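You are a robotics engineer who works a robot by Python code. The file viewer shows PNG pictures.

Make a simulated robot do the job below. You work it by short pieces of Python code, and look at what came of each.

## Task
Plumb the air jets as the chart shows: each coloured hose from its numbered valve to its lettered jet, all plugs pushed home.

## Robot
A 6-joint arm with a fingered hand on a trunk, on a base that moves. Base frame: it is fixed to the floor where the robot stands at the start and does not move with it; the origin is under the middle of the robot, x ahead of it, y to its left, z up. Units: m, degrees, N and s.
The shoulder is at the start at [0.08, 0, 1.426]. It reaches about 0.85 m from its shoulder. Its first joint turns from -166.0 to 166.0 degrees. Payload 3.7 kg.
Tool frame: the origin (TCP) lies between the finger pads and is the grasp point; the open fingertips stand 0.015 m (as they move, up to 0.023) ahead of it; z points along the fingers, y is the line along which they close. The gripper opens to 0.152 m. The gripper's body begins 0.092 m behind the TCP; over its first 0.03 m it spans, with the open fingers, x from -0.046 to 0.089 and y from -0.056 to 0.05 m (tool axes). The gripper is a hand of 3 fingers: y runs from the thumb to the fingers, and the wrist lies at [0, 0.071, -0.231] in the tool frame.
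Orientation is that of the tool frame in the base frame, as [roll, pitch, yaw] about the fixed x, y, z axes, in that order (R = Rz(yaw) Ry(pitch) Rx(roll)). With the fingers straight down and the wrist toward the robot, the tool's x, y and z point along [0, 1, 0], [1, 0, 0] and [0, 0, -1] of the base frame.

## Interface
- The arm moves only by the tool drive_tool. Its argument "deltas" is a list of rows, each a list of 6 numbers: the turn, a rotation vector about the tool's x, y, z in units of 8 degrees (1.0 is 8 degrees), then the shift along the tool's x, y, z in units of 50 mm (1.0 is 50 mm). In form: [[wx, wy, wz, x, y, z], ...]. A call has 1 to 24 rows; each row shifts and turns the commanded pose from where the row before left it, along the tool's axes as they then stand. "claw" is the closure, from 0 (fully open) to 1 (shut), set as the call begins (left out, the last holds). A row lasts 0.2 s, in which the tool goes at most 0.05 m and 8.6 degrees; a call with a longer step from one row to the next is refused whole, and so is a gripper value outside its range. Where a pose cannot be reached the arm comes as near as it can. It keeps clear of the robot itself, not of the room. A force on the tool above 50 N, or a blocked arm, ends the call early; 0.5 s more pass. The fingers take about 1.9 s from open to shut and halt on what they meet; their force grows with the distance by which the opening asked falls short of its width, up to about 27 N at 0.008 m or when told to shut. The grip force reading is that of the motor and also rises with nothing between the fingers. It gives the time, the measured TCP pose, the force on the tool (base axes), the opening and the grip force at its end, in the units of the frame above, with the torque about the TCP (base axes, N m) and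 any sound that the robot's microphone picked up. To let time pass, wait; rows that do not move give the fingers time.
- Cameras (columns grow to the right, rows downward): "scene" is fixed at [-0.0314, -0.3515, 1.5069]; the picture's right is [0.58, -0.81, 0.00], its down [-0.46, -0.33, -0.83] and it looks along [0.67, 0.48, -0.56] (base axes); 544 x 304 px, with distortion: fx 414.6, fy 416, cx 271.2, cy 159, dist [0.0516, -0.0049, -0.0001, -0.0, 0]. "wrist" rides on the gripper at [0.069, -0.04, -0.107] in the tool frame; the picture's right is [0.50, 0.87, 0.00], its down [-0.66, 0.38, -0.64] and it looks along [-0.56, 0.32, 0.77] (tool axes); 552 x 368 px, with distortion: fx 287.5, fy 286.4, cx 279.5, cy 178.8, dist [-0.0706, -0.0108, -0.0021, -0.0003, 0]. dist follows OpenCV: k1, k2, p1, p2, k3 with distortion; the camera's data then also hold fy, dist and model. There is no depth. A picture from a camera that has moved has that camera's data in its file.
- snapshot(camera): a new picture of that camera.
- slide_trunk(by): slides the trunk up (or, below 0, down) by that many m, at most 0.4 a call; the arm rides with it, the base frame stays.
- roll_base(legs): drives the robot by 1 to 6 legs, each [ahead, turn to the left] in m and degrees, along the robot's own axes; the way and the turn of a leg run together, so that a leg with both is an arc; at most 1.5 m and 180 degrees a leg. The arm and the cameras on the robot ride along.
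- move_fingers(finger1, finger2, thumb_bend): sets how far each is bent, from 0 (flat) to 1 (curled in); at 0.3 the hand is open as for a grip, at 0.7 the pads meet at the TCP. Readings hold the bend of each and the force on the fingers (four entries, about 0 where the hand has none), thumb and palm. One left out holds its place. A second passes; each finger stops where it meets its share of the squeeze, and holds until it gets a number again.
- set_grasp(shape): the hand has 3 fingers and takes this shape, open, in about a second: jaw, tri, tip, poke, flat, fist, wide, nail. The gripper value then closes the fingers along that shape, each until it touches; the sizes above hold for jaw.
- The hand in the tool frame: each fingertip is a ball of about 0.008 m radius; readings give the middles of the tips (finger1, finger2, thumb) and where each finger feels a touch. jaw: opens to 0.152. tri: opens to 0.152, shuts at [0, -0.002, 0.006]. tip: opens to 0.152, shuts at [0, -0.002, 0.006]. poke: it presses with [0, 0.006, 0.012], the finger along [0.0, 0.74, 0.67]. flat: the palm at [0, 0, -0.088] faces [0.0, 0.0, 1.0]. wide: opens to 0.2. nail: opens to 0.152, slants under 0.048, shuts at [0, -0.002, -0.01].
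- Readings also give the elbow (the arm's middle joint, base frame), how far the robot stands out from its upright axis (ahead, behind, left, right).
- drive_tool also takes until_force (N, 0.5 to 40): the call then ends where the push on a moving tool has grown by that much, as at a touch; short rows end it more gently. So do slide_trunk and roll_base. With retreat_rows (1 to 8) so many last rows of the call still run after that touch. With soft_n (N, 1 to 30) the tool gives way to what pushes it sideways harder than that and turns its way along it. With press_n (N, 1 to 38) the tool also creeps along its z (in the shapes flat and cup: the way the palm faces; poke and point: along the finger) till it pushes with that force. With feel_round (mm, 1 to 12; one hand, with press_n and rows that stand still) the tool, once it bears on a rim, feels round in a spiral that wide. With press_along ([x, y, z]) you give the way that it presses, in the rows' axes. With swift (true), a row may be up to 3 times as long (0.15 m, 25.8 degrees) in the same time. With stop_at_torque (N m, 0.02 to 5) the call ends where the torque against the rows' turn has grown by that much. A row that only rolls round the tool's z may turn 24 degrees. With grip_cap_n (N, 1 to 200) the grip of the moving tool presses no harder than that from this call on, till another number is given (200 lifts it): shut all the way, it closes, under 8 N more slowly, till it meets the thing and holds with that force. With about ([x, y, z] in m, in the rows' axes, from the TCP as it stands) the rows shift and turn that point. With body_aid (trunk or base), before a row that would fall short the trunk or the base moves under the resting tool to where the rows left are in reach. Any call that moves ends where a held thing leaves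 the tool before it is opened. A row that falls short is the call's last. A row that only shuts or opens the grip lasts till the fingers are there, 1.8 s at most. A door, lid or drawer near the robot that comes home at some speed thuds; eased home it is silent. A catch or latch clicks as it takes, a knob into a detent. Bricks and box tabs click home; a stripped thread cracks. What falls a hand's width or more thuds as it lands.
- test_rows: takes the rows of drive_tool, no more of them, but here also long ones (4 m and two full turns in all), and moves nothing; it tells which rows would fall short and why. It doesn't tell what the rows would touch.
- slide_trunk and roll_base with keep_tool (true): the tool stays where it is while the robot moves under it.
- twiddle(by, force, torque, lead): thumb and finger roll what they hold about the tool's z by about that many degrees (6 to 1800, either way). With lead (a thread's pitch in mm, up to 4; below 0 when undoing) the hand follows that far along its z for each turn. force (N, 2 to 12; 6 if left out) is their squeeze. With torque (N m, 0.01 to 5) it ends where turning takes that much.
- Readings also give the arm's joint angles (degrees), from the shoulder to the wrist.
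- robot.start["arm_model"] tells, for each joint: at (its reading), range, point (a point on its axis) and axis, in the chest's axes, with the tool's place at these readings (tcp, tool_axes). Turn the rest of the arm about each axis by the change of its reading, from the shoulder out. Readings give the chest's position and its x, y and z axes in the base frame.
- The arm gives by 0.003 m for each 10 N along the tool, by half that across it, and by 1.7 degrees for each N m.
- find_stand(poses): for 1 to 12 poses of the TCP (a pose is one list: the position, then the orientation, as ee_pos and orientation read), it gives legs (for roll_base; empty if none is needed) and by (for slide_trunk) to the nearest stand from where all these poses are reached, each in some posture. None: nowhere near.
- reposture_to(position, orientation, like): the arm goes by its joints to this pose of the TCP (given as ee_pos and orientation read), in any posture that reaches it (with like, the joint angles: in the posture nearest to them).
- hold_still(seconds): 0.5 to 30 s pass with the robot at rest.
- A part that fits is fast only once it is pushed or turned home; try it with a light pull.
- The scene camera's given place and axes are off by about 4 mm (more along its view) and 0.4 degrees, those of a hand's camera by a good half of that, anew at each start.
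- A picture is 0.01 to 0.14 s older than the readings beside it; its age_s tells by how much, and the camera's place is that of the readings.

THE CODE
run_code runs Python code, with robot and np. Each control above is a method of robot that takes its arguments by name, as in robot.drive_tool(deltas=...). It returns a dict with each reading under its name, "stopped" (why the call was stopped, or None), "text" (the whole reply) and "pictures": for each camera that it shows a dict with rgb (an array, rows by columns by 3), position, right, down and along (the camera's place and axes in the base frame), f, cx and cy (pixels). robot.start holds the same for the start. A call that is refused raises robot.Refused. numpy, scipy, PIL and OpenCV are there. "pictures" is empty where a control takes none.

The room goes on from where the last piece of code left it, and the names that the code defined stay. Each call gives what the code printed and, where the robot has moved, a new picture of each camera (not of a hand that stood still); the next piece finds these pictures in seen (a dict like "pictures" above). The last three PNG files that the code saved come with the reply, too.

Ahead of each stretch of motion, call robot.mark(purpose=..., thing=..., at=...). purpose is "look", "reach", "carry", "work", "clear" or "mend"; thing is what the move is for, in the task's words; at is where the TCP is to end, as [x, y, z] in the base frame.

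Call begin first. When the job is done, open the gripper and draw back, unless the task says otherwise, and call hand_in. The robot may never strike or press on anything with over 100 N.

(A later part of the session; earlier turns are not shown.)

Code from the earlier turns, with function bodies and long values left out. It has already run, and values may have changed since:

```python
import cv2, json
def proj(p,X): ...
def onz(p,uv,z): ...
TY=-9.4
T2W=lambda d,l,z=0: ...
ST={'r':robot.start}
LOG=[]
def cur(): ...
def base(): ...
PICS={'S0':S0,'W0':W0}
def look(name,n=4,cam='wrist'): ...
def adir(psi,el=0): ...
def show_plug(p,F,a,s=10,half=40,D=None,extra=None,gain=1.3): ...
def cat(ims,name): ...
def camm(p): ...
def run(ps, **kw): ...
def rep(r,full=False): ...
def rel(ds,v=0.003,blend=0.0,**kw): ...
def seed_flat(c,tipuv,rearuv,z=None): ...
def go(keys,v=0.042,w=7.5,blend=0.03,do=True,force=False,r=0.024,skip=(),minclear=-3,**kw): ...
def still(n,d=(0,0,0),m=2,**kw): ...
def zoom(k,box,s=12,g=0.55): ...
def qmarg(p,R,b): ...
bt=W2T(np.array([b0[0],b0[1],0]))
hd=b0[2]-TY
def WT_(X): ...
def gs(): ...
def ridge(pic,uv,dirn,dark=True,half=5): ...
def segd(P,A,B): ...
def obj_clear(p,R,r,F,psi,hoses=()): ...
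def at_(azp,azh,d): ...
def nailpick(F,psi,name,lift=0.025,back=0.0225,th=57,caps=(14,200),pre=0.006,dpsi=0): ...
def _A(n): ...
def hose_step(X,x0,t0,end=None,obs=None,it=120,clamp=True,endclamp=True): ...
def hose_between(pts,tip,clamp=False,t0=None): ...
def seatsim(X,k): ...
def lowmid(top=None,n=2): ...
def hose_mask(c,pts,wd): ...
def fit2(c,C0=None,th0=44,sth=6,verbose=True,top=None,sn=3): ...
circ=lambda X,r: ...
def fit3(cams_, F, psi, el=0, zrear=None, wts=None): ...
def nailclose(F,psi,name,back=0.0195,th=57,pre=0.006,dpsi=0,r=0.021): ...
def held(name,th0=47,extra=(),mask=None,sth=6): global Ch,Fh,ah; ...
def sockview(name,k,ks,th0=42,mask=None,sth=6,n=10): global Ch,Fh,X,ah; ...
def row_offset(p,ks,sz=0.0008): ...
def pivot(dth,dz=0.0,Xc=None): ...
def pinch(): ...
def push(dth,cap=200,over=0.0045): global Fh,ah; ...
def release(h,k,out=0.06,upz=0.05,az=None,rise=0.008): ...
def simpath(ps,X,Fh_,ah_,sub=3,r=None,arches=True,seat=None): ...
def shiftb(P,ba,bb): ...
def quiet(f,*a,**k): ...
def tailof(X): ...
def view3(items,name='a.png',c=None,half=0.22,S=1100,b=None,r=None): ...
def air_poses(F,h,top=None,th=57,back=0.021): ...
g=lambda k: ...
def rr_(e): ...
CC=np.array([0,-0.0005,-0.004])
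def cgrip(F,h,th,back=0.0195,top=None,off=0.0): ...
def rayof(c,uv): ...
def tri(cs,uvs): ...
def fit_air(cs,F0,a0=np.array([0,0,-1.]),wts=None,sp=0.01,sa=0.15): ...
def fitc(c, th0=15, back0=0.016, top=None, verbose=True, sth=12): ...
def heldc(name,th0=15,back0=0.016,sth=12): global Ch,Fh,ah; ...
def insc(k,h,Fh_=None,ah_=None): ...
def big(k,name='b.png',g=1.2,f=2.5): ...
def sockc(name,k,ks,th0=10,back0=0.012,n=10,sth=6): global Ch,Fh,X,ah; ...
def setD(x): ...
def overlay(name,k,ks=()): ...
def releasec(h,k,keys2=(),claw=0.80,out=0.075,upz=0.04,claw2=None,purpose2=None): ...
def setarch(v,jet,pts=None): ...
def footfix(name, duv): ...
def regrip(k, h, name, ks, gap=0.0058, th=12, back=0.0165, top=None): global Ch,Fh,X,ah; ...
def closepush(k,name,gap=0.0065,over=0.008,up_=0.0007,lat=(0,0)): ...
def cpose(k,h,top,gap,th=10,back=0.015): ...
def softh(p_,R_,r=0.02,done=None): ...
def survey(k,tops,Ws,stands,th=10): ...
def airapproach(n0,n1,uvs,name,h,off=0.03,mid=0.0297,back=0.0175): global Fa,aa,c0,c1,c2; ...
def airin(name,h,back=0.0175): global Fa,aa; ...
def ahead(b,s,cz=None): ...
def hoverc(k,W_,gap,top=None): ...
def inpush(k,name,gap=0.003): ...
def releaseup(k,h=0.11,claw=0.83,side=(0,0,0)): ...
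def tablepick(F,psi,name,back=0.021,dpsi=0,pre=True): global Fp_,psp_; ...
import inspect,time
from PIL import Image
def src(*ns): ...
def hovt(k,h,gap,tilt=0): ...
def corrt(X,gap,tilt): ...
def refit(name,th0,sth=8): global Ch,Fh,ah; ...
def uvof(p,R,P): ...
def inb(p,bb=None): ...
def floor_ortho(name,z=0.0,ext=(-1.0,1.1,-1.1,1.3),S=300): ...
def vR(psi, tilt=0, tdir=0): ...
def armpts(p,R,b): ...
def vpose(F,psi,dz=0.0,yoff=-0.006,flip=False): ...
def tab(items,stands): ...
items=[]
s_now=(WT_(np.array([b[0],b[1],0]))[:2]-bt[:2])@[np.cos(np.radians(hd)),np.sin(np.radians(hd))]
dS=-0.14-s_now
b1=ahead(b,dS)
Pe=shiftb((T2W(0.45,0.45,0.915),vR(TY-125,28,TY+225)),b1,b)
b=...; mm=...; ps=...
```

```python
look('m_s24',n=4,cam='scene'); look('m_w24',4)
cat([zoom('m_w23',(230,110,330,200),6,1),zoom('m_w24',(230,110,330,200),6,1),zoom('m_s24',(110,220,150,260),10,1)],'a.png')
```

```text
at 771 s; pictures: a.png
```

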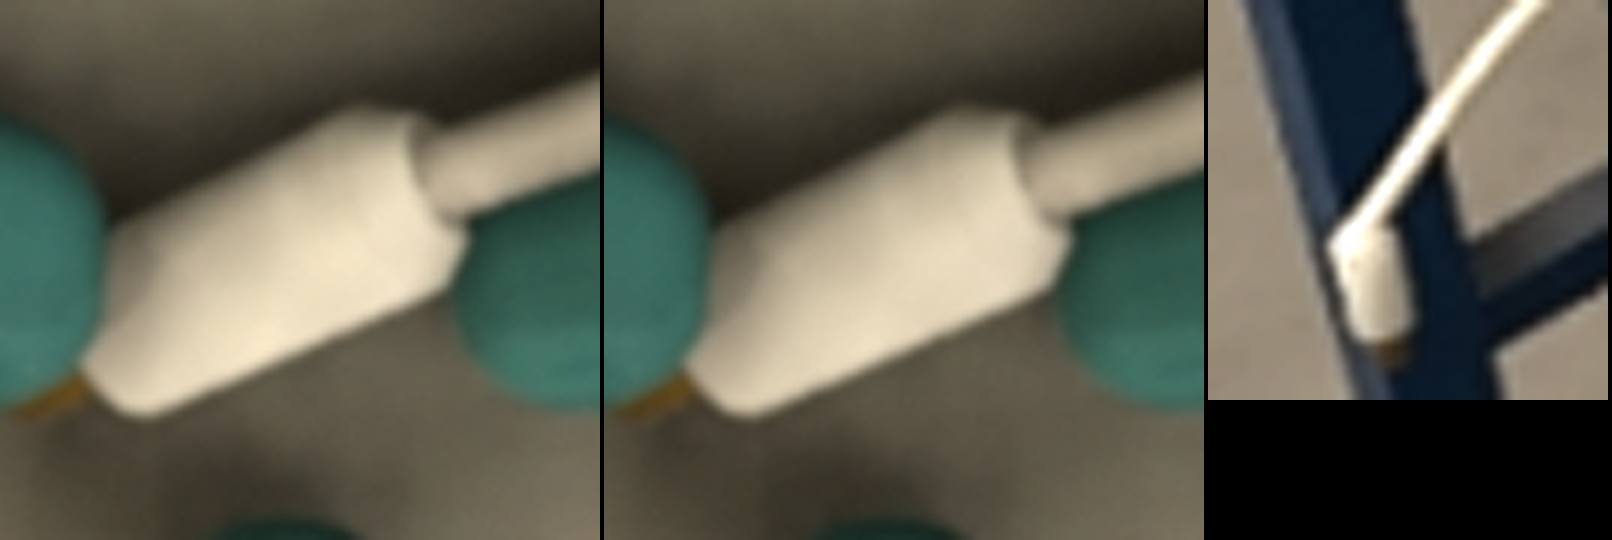

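```python
c=camm(PICS['m_w24']); F,psi,sc=seed_flat(c,(238,179),(303,137)); pe,Re=cur(); print(np.round(WT_(F),4),psi-TY,sc,np.round(Re.T@(F-pe)*1e3,1),np.round(Re.T@(F-adir(psi)*0.0297-pe)*1e3,1))
Fq,aq=fit_air([c],F,adir(psi),sp=0.01,sa=0.3); print(np.round(WT_(Fq),4),np.round(WT_(aq),2),np.round(Re.T@(Fq-aq*0.0297-pe)*1e3,1))
cat([show_plug(c,F,adir(psi),s=5,half=65,gain=1.5),show_plug(c,Fq,aq,s=5,half=65,gain=1.5)],'a.png')
cs=camm(PICS['m_s24']); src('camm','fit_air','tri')
for z_ in (0.76,0.78,0.80): print(np.round(WT_(onz(cs,(126,243),z_)),3))
print(np.round(WT_(onz(cs,(150,213),0.847)),3),np.round(WT_(onz(cs,(168,202),0.849)),3))
```

```text
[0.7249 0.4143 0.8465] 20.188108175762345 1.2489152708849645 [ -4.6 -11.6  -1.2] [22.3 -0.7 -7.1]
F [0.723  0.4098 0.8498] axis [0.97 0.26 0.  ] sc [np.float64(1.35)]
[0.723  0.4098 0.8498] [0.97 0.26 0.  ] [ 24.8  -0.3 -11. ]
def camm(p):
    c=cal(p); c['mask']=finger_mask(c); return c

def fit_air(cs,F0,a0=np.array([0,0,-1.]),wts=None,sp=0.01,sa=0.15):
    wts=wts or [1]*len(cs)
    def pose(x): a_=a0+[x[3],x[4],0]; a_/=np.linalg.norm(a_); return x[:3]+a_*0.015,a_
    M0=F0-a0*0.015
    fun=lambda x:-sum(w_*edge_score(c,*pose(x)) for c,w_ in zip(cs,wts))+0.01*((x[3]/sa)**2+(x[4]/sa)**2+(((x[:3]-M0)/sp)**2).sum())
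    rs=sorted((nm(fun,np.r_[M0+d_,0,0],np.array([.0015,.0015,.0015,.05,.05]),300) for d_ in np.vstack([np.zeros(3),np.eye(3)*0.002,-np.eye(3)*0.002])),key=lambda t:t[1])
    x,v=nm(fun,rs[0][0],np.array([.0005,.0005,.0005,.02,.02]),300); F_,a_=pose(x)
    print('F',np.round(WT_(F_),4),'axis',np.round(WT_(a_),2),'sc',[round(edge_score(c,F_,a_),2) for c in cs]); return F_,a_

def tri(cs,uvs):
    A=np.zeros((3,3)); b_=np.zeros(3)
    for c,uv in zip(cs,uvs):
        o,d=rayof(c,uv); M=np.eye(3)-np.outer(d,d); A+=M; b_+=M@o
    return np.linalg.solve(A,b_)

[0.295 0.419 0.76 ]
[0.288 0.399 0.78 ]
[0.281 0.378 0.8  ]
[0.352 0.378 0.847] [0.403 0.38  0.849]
at 771 s; pictures: a.png
```

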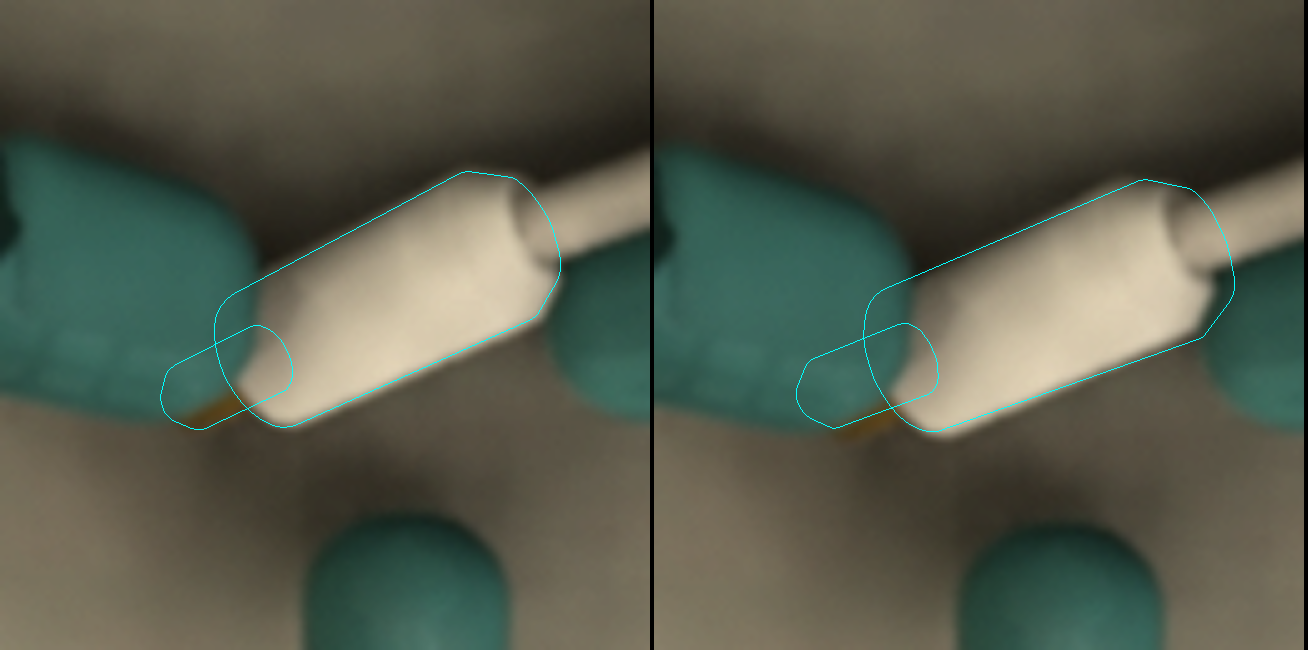

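```python
pe,Re=cur(); F0=T2W(0.286,0.39,0.772)
robot.mark(purpose='reach',thing='white hose, hanging plug',at=[float(x) for x in F0+[0,0,0.014]])
dy=Re@np.array([-0.001,0.002,0])
go([(pe+dy+[0,0,0.012],Re),(pe+dy+[0,0,0.035],Re),(T2W(0.62,0.44,0.92),vR(TY-150,25,TY+205))],v=0.02,r=0.024,blend=0.02,minclear=-5,claw=0.80)
look('m_s25',n=2,cam='scene'); cat([zoom('m_s24',(110,220,150,260),10,1),zoom('m_s25',(110,220,150,260),10,1)],'a.png')
```

```text
rows 8 margin 16 maxstep 13 minJ6 68 end [  4.  31.  87. -47. -99. -85.] | every row is in reach | {'table': (13, 'f1')}
t 772.9 pos [0.6817, 0.3322, 0.919] ori [-177.7, 25.0, -159.0] F [-0.5, 0.5, -0.1] ff [0.0, 0.0, 0.0, 0.0] chz 1.3116 stop  []
at 773 s; pictures: scene, wrist, a.png
```

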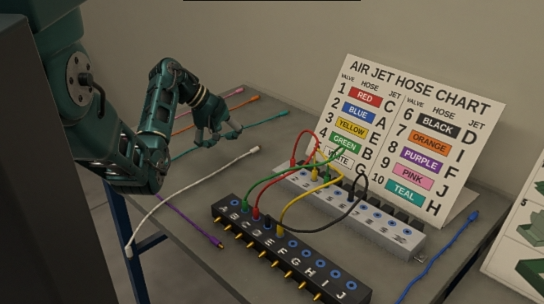

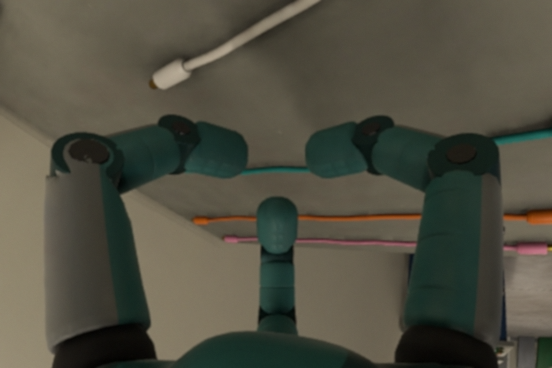

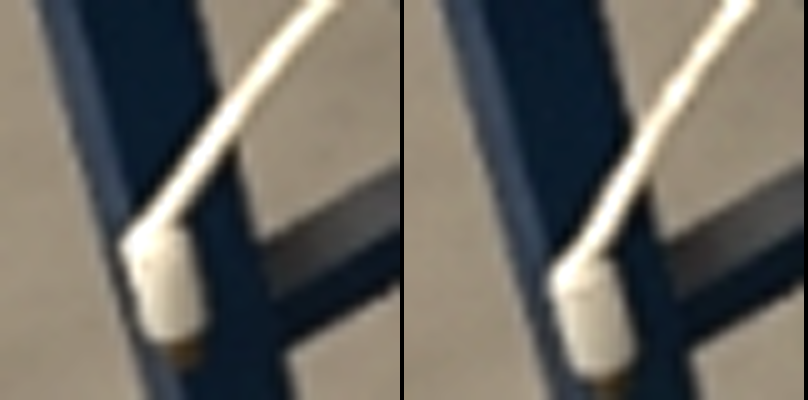

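```python
for n in ('m_w25','m_w26'):
    c=camm(look(n,3)); F,psi,sc=seed_flat(c,(150,85),(189,66)); print(np.round(WT_(F),4),round(psi-TY,1),round(sc,2))
look('m_s26',n=4,cam='scene'); cat([zoom('m_s25',(110,220,150,260),10,1),zoom('m_s26',(110,220,150,260),10,1)],'a.png')
```

```text
[0.7272 0.4083 0.8465] 0.8 1.48
[0.7272 0.4083 0.8465] 0.6 1.49
at 773 s; pictures: a.png
```

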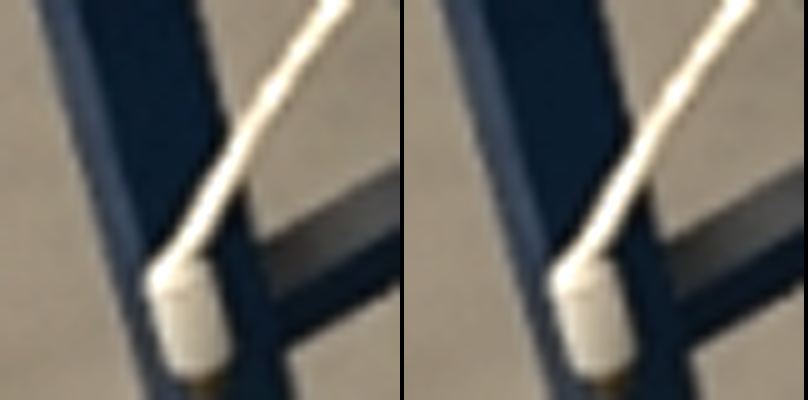

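```python
r=robot.slide_trunk(by=0.12); r=robot.roll_base(legs=[[-0.15,0]]); rep(r); ST['cmd']=cur(); b=base(); ST['top']='th'
F0=T2W(0.295,0.39,0.762); pk=cgrip(F0,180,33,0.0175); pre=(pk[0]+adir(180+TY)*0.065+[0,0,0.012],pk[1]); print(qmarg(*pre,b),WT_(cur()[0]))
pe,Re=cur()
ks=[(T2W(0.40,0.37,0.96),vR(TY-205,33,TY+200)),(T2W(0.255,0.39,0.88),vR(TY-250,33,TY+185)),pre]
ps=go(ks,v=0.04,blend=0.05,r=0.026,do=False); mm=[int(qmarg(p,R,b)[0]) for p,R in ps]; print(mm)
if min(mm)>5:
    run(ps,claw=0.78); look('wH1',8); look('wH1s',cam='scene'); big('wH1','b.png',g=1.4)
```

```text
t 776.0 pos [0.559, 0.2405, 1.0408] ori [-177.7, 25.4, -159.1] F [0.6, 0.4, 0.4] ff [0.0, 0.0, 0.0, 0.0] chz 1.4321 stop  []
(np.float64(32.184968691603956), array([-25.4237,  12.8559,  65.5574,   6.6788, -80.8095,  69.4829])) [0.5122 0.3286 1.0408]
rows 17 margin -5 maxstep 12 minJ6 81 end [-25.  13.  66.   7. -81.  69.] | would fall short: row 6, 7, 8, 9, 10, 11, 12, 13 (row 6: joint 5 at its end (1 is at the shoulder); short by 0.01 m and 4.0 degrees; another posture of the arm reaches the last pose; with body_aid the robot looks for a place from which the rows are in reach) | {}
[16, 14, 10, 6, 3, 0, -1, -3, -4, -5, -4, -3, -1, 2, 9, 18, 30, 32]
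at 776 s; pictures: scene, wrist
```

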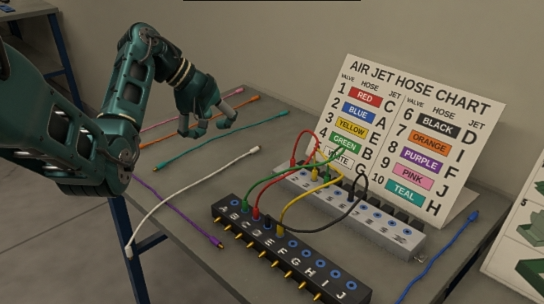

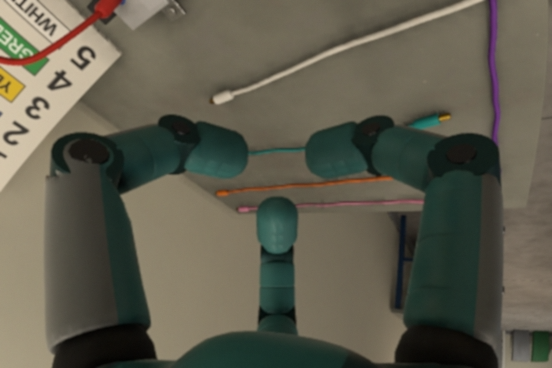

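```python
ks=[(T2W(0.42,0.36,0.95),vR(TY-195,42,TY+210)),(T2W(0.27,0.385,0.89),vR(TY-245,45,TY+200)),pre]
ps=go(ks,v=0.04,blend=0.05,r=0.026,do=False); mm=[int(qmarg(p,R,b)[0]) for p,R in ps]; print(mm)
if min(mm)>5:
    run(ps,claw=0.78); look('wH1',8); look('wH1s',cam='scene'); big('wH1','b.png',g=1.4)
```

```text
rows 18 margin 8 maxstep 11 minJ6 81 end [-25.  13.  66.   7. -81.  69.] | every row is in reach | {}
[16, 15, 13, 11, 10, 9, 9, 9, 8, 8, 8, 9, 11, 14, 18, 21, 26, 30, 32]
t 780.1 pos [0.2954, 0.3491, 0.7892] ori [147.2, 0.3, 80.6] F [-0.3, 0.0, 0.2] ff [0.0, 0.0, 0.1, 0.0] chz 1.4314 stop  []
at 780 s; pictures: scene, wrist, b.png
```

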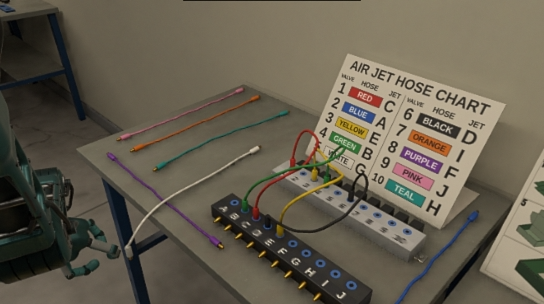

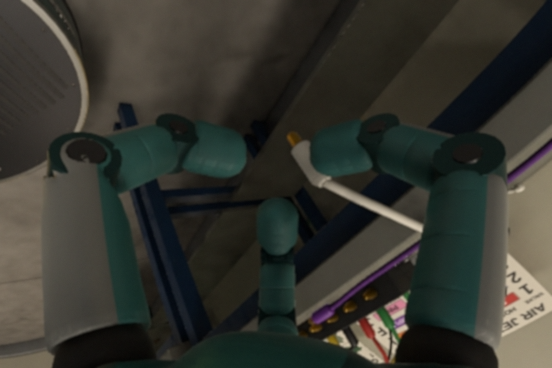

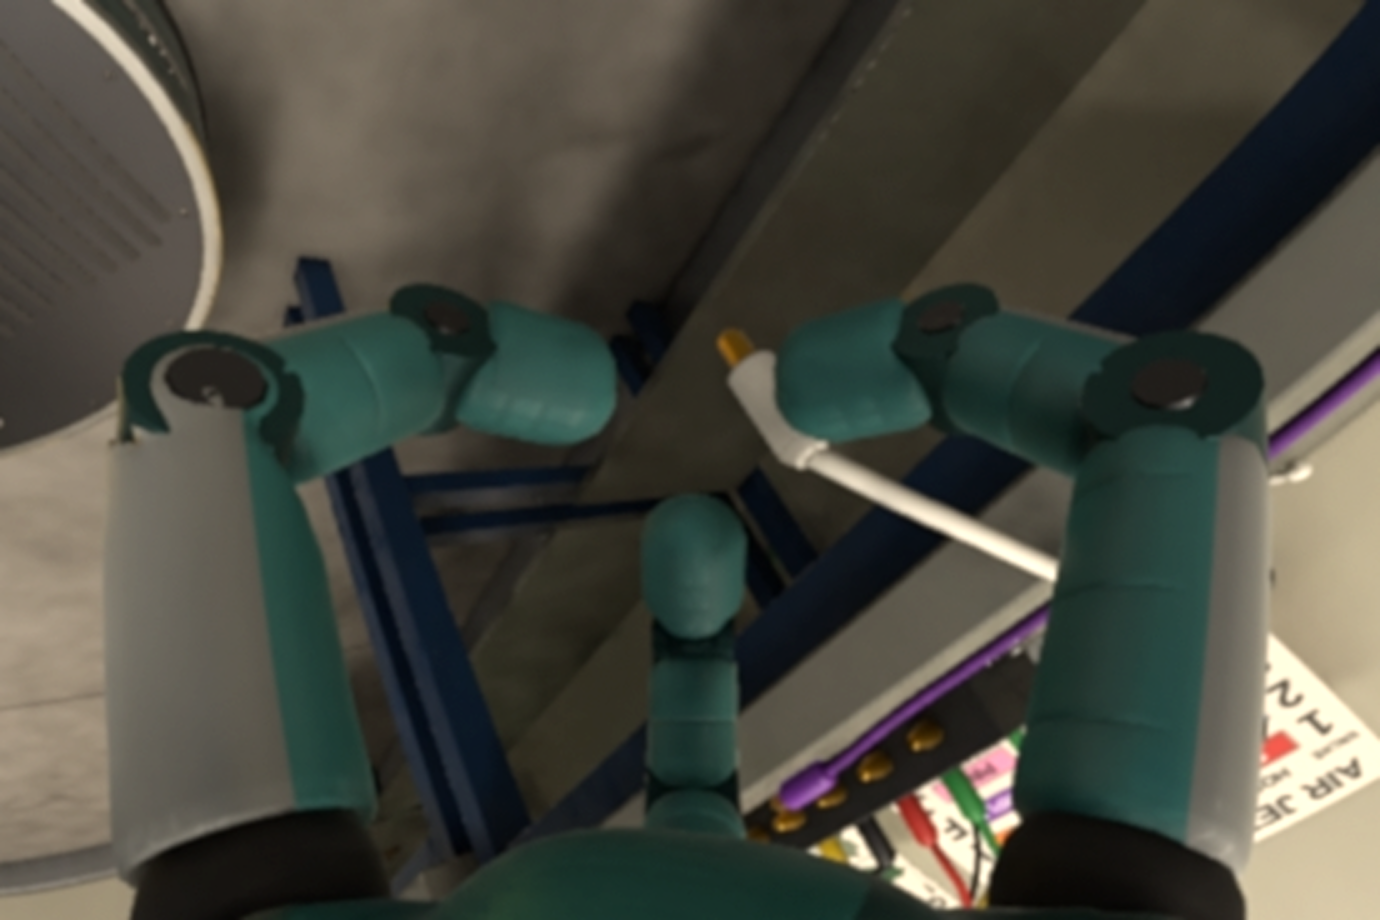

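```python
cat([zoom('wH1s',(110,225,150,265),10,1)],'b.png')
c0,c1=camm(PICS['wH1s']),camm(PICS['wH1']); M=tri([c0,c1],[(127.5,246.5),(322,182)]); print(np.round(WT_(M),4),proj(c0,M),proj(c1,M))
Fa,aa=fit_air([c1],M-[0,0,0.0297],sp=0.005); Fb,ab=fit_air([c0,c1],Fa,sp=0.005,wts=[0.5,1])
cat([show_plug(c0,Fb,ab,s=10,half=22,gain=1.5),show_plug(c1,Fb,ab,s=5,half=45,gain=1.7)],'a.png')
```

```text
[0.2826 0.3784 0.7884] [127.5732 246.1273] [320.6434 181.739 ]
F [0.2819 0.3805 0.7603] axis [ 0.01  0.   -1.  ] sc [np.float64(1.72)]
F [0.2831 0.3797 0.7595] axis [ 0.04 -0.01 -1.  ] sc [np.float64(1.94), np.float64(1.7)]
at 780 s; pictures: b.png, a.png
```

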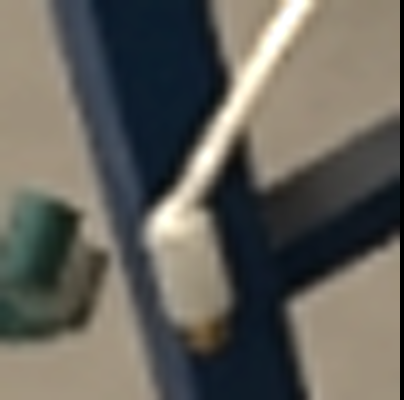

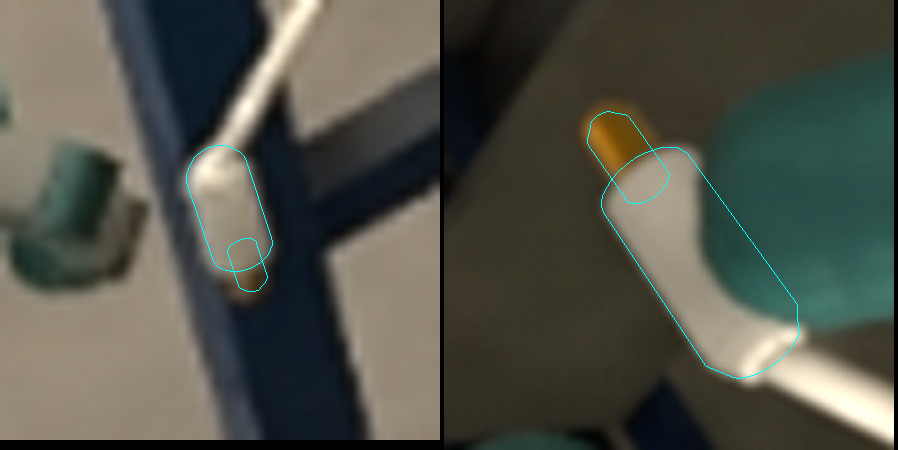

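```python
Fa,aa=Fb,ab; pk=cgrip(Fa,180,33,0.0175); d=adir(180+TY)
go([(pk[0]+d*0.038+[0,0,0.002],pk[1]),(pk[0]+d*0.026,pk[1])],v=0.014,r=0.026,blend=0.008)
c2=camm(look('wH2',6)); c0=camm(look('wH2s',cam='scene')); F2,a2=fit_air([c2],Fa,sp=0.005); Fa,aa=fit_air([c0,c1,c2],Fa,wts=[0.4,0.7,1],sp=0.005)
cat([show_plug(c0,Fa,aa,s=10,half=22,gain=1.5),show_plug(c1,Fa,aa,s=5,half=45,gain=1.7),show_plug(c2,Fa,aa,s=5,half=45,gain=1.7)],'a.png')
```

```text
rows 4 margin 34 maxstep 2 minJ6 78 end [-21.  13.  62.   7. -78.  65.] | every row is in reach | {}
t 781.3 pos [0.3196, 0.3348, 0.7726] ori [147.2, 0.3, 80.7] F [-0.3, 0.3, 0.1] ff [0.0, 0.0, 0.0, 0.0] chz 1.4314 stop  []
F [0.2798 0.3824 0.7609] axis [ 0.01  0.   -1.  ] sc [np.float64(1.68)]
F [0.2853 0.3787 0.7571] axis [-0.02  0.05 -1.  ] sc [np.float64(1.52), np.float64(1.64), np.float64(1.58)]
at 781 s; pictures: scene, wrist, a.png
```

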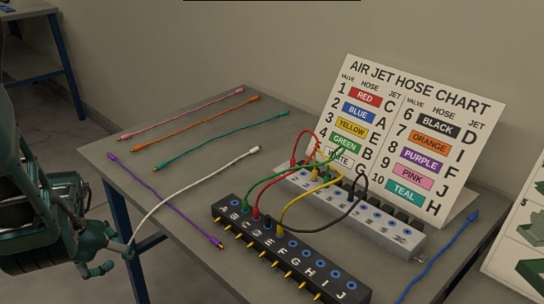

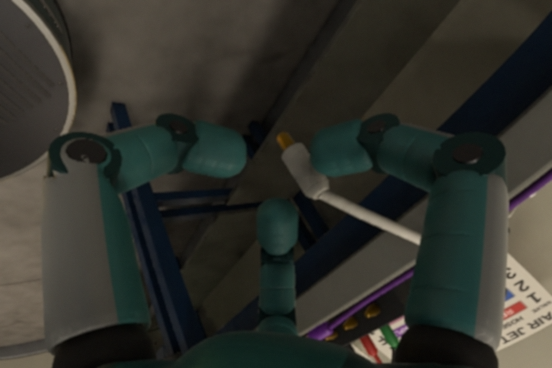

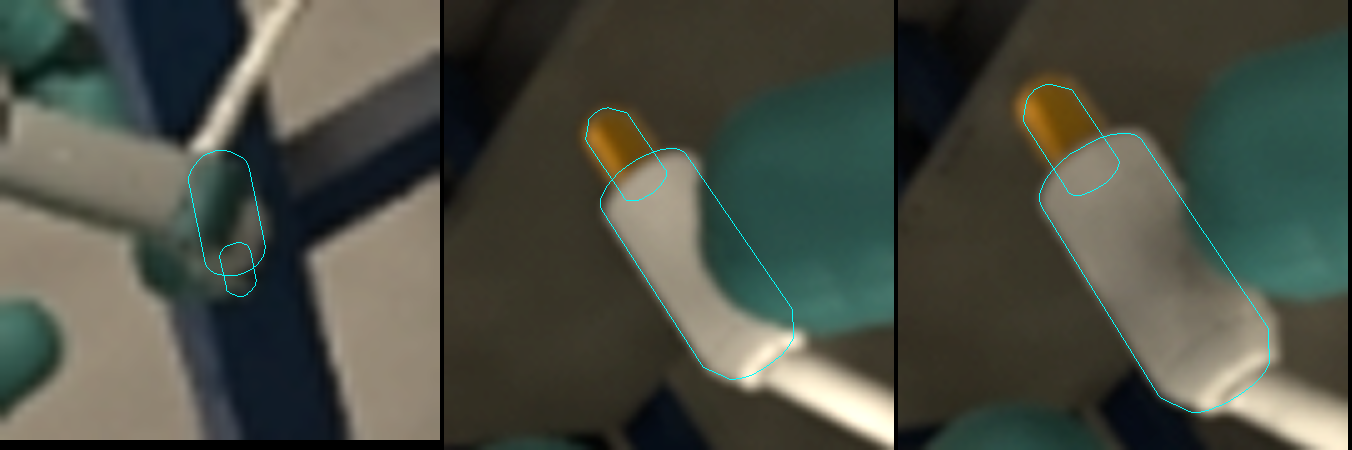

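```python
Fa,aa=fit_air([c1,c2],F2,wts=[0.7,1],sp=0.004)
bk,off=airin('wH3',180,0.0175)
```

```text
F [0.2806 0.3818 0.7607] axis [ 0.01  0.   -1.  ] sc [np.float64(1.64), np.float64(1.65)]
rows 2 margin 37 maxstep 2 minJ6 78 end [-18.  15.  59.   6. -78.  62.] | every row is in reach | {}
t 782.2 pos [0.3438, 0.3327, 0.7749] ori [147.2, 0.2, 80.8] F [0.4, -0.2, 0.0] ff [0.0, 0.1, 0.1, 0.0] chz 1.4314 stop  []
F [0.2808 0.3825 0.7618] axis [ 0.04 -0.   -1.  ] sc [np.float64(1.72)]
back 16.2 off [-1.9 -1.7 -1. ] [ 0.   -0.51  0.86]
at 782 s; pictures: scene, wrist, a.png
```

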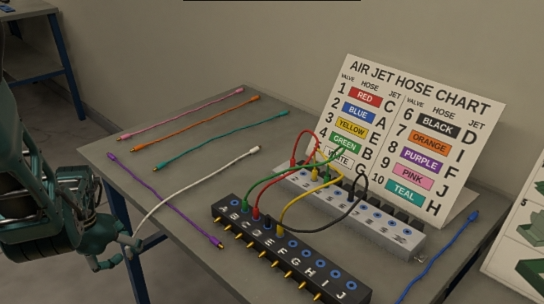

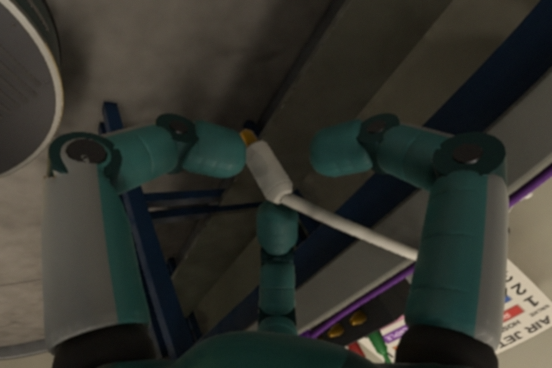

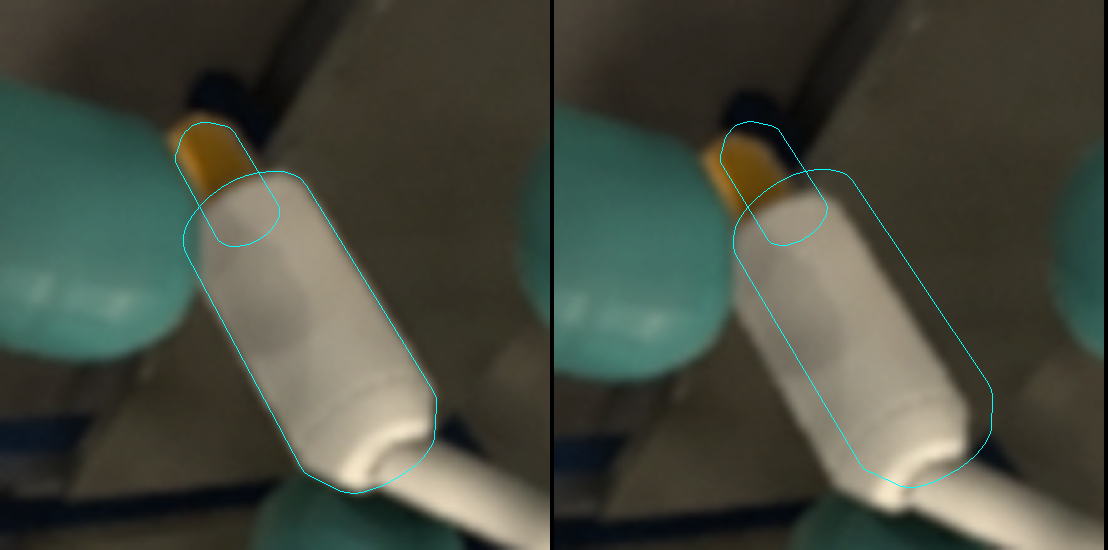

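```python
pe,Re=cur(); d=Re@(off*0.8)+[0,0,0.0175-bk]
still(7,d,claw=1.0,grip_cap_n=10); gs(); heldc('wH4',13,0.015)
```

```text
t 784.1 pos [0.3425, 0.3324, 0.776] ori [147.2, 0.2, 80.8] F [0.7, -0.3, 0.9] ff [0.0, 0.0, 0.0, 0.1] chz 1.4314 stop  ['mean force: [0.2, -0.12, 0.02]']
[0.0, 0.0, 0.0] [[10.1, 5.5, -9.6], [-11.4, 7.1, -10.6], [0.6, -5.8, -10.1]] []
back 21.3 theta 21.5 ntilt -4.9 off 1.7 -0.6 sc 1.03 tip [ -1.2 -13.5  27.4]
at 784 s; pictures: scene, wrist, a.png
```

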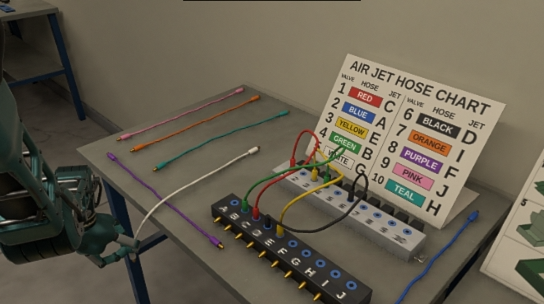

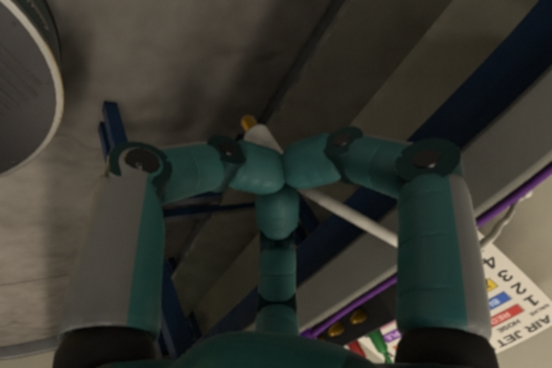

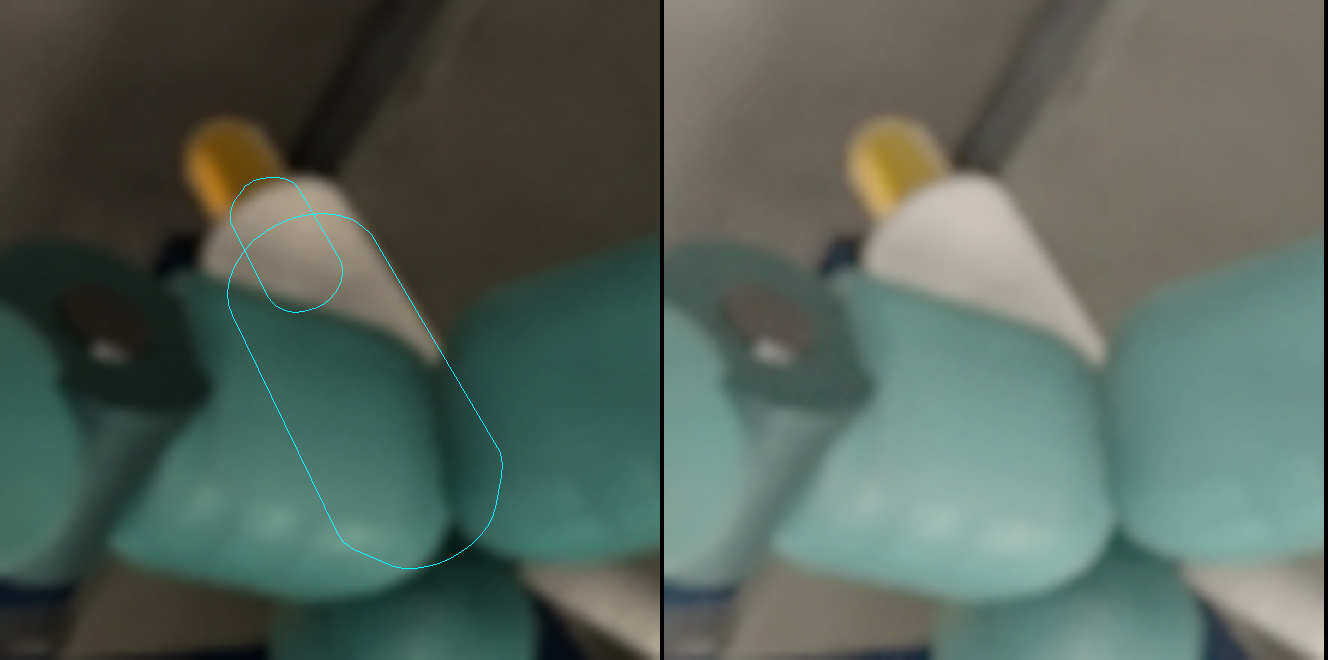

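```python
robot.mark(purpose='mend',thing='white hose, hanging plug',at=[float(x) for x in Fa+[0,0,0.008]])
still(4,claw=0.78,grip_cap_n=200)
pk=cgrip(Fa,180,18,0.0175); print(qmarg(pk[0],pk[1],base()))
go([(pk[0]+adir(180+TY)*0.002,pk[1])],v=0.01,w=6,r=0.026)
c3=camm(look('wH5',8)); F3,a3=fit_air([c3],Fa,sp=0.005); pe,Re=cur(); Ft=Re.T@(F3-pe); at=Re.T@a3; s_=(CC-Ft)@at; print('back %.1f'%(-s_*1e3),'off',np.round((Ft+at*s_-CC)*1e3,1),np.round(at,2))
cat([show_plug(c3,F3,a3,s=5,half=55,gain=1.7)],'a.png')
```

```text
t 785.7 pos [0.3425, 0.3323, 0.776] ori [147.2, 0.2, 80.8] F [-0.5, 0.5, 0.0] ff [0.1, 0.0, 0.0, 0.0] chz 1.4314 stop  ['mean force: [-0.12, -0.05, 0.14]']
(np.float64(28.85202872058416), array([ -9.9997,  21.5563,  51.4255,  17.9579, -86.148 ,  51.9628]))
rows 4 margin 29 maxstep 4 minJ6 78 end [-10.  21.  52.  18. -86.  52.] | every row is in reach | {'table': (38, 'f1')}
t 786.9 pos [0.3401, 0.333, 0.7736] ori [162.2, 0.0, 80.8] F [0.7, -0.2, 0.5] ff [0.0, 0.0, 0.0, 0.0] chz 1.4314 stop  []
F [0.2765 0.3802 0.7592] axis [ 0.03 -0.06 -1.  ] sc [np.float64(1.61)]
back 18.1 off [-2.7 -3.4 -1.1] [-0.06 -0.27  0.96]
at 787 s; pictures: scene, wrist, a.png
```

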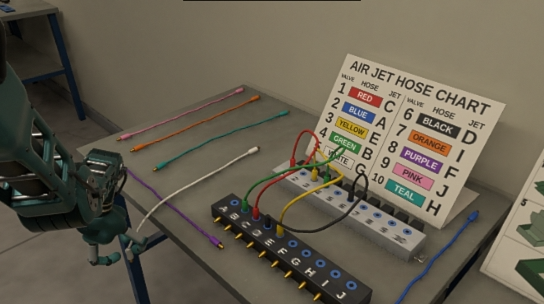

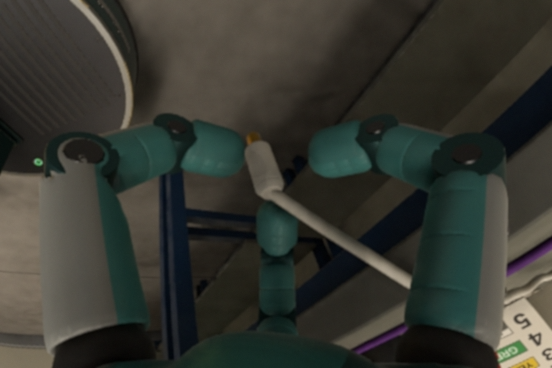

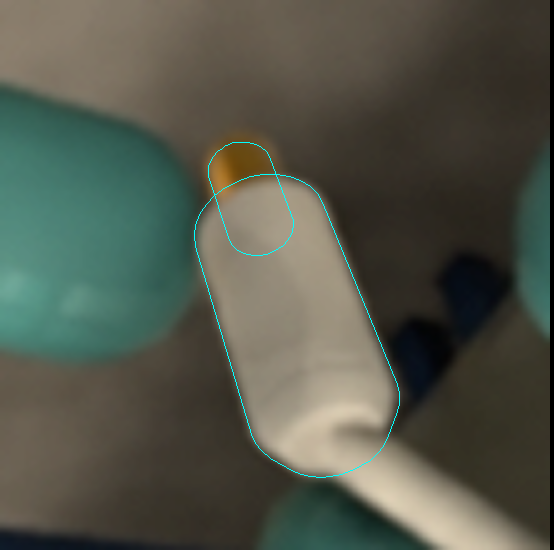

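```python
def rayfix(c,F,d):
    u=F-c['position']; return F+u/np.linalg.norm(u)*d
def inhand(F,a):
    pe,Re=cur(); Ft=Re.T@(F-pe); at=Re.T@a; s_=(CC-Ft)@at; off=Ft+at*s_-CC; print('back %.1f'%(-s_*1e3),'off',np.round(off*1e3,1),np.round(at,2)); return -s_,off
F4=rayfix(c3,F3,0.003); bk,off=inhand(F4,a3); pe,Re=cur()
d=Re@off-a3*(0.0115-bk); print(np.round(WT_(d)*1e3,1))
rel([d*[1,1,0.3],d],v=0.004)
c4=camm(look('wH6',8)); F5,a5=fit_air([c4],F3,sp=0.005); inhand(rayfix(c4,F5,0.003),a5); F6,a6=fit_air([c3,c4],F4,sp=0.005); inhand(F6,a6)
look('wH6s',cam='scene'); cat([show_plug(c4,F5,a5,s=5,half=55,gain=1.7),show_plug(camm(PICS['wH6s']),F6,a6,s=10,half=27,gain=1.5)],'a.png')
```

```text
back 20.4 off [-4.1 -2.1 -0.9] [-0.06 -0.27  0.96]
[-2.  -4.7 -8.7]
t 787.8 pos [0.3384, 0.3297, 0.7662] ori [162.2, 0.0, 80.7] F [-0.6, -0.8, 1.0] ff [0.0, 0.1, 0.1, 0.1] chz 1.4314 stop  []
F [0.2777 0.3809 0.7589] axis [ 0.03 -0.05 -1.  ] sc [np.float64(1.62)]
back 13.1 off [-0.6  0.4  0.1] [-0.05 -0.28  0.96]
F [0.277  0.3807 0.7592] axis [ 0.01 -0.05 -1.  ] sc [np.float64(1.44), np.float64(1.5)]
back 10.6 off [ 0.6 -1.4 -0.4] [-0.05 -0.29  0.95]
at 788 s; pictures: scene, wrist, a.png
```

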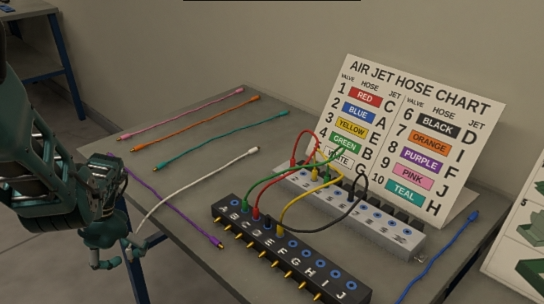

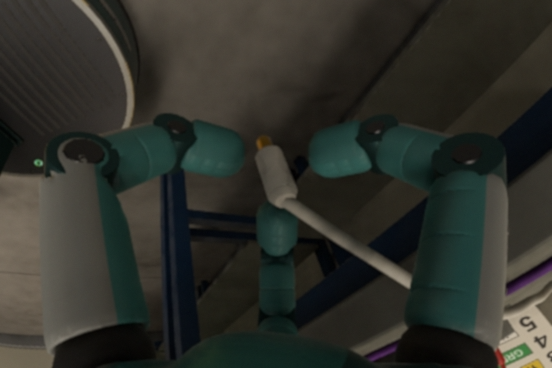

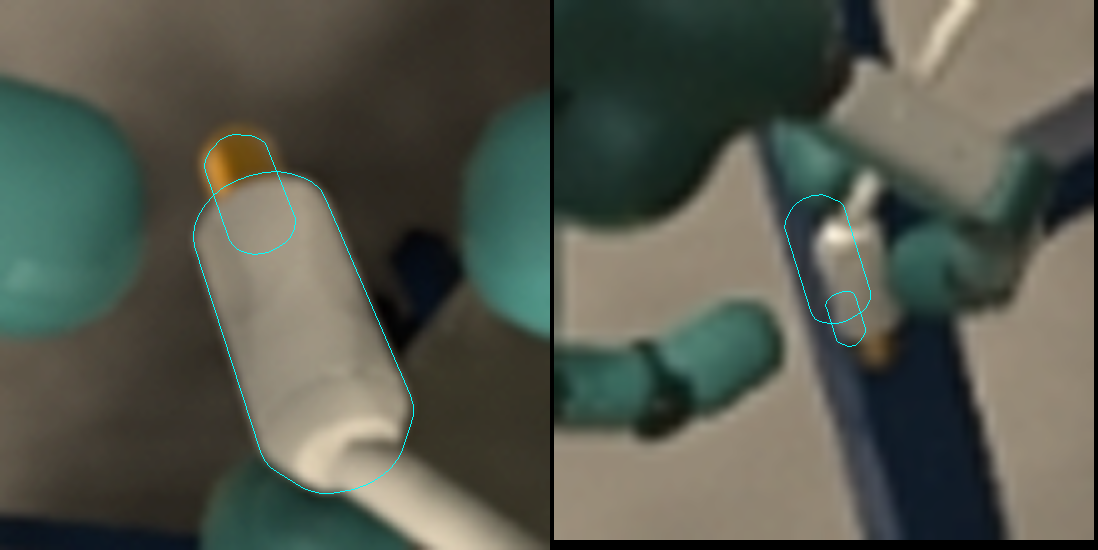

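```python
cs=camm(PICS['wH6s']); pe,Re=cur(); tips=pe+np.array(LOG[-1]['fingertips'])@Re.T
box=(105,222,150,267); S=20
im=cv2.resize(np.clip(PICS['wH6s']['rgb'][box[1]:box[3],box[0]:box[2]]*1.7,0,255).astype(np.uint8),None,fx=S,fy=S,interpolation=cv2.INTER_CUBIC)
px=lambda P:tuple(((proj(cs,P)-box[:2]+0.5)*S).astype(int))
for t in tips: cv2.circle(im,px(t),int(0.008/np.linalg.norm(t-cs['position'])*415*S),(255,255,0),1)
for d_,col in ((0,(0,255,255)),(0.003,(0,255,0)),(0.006,(255,0,255)),(0.009,(255,0,0))):
    F=rayfix(c4,F5,d_); cv2.line(im,px(F+a5*0.0125),px(F-a5*0.0297),col,1); cv2.circle(im,px(F),4,col,-1)
Image.fromarray(im).save('a.png')
```

```text
at 788 s; pictures: a.png
```

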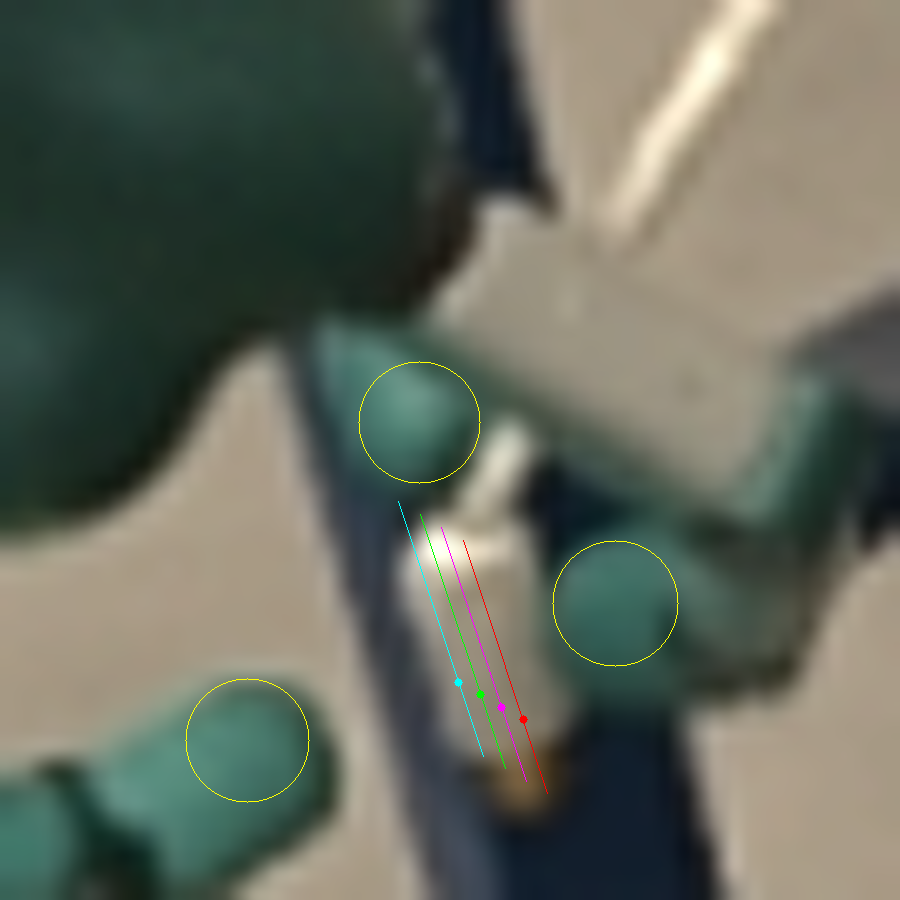

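```python
F6=rayfix(c4,F5,0.006); bk,off=inhand(F6,a5); pe,Re=cur(); d=Re@off-a5*(0.012-bk); print(np.round(WT_(d)*1e3,1))
rel([d],v=0.003)
still(6,(0,0,0),claw=1.0,grip_cap_n=10); gs(); heldc('wH7',12,0.013)
```

```text
back 15.3 off [-2.1  1.8  0.4] [-0.05 -0.28  0.96]
[ 2.  -2.2 -3.2]
t 788.5 pos [0.3396, 0.3276, 0.7622] ori [162.2, 0.1, 80.8] F [0.1, 0.6, 0.4] ff [0.0, 0.0, 0.1, 0.1] chz 1.4314 stop  []
t 791.1 pos [0.3399, 0.3279, 0.7625] ori [162.2, 0.0, 80.7] F [0.0, 0.1, 0.4] ff [8.1, 8.0, 5.4, 0.1] chz 1.4314 stop  ['mean force: [-0.04, 0.04, 0.01]']
[8.1, 8.0, 5.4] [[10.1, 6.1, -11.2], [-12.2, 6.3, -10.8], [0.4, -12.8, -11.0]] [[4.7, 3.1, -10.8], [-6.5, 3.7, -11.1], [0.7, -6.6, -9.5]]
back 10.2 theta 10.0 ntilt 1.1 off -0.1 -0.6 sc 1.46 tip [ 0.3 -5.1 18.4]
at 791 s; pictures: scene, wrist, a.png
```

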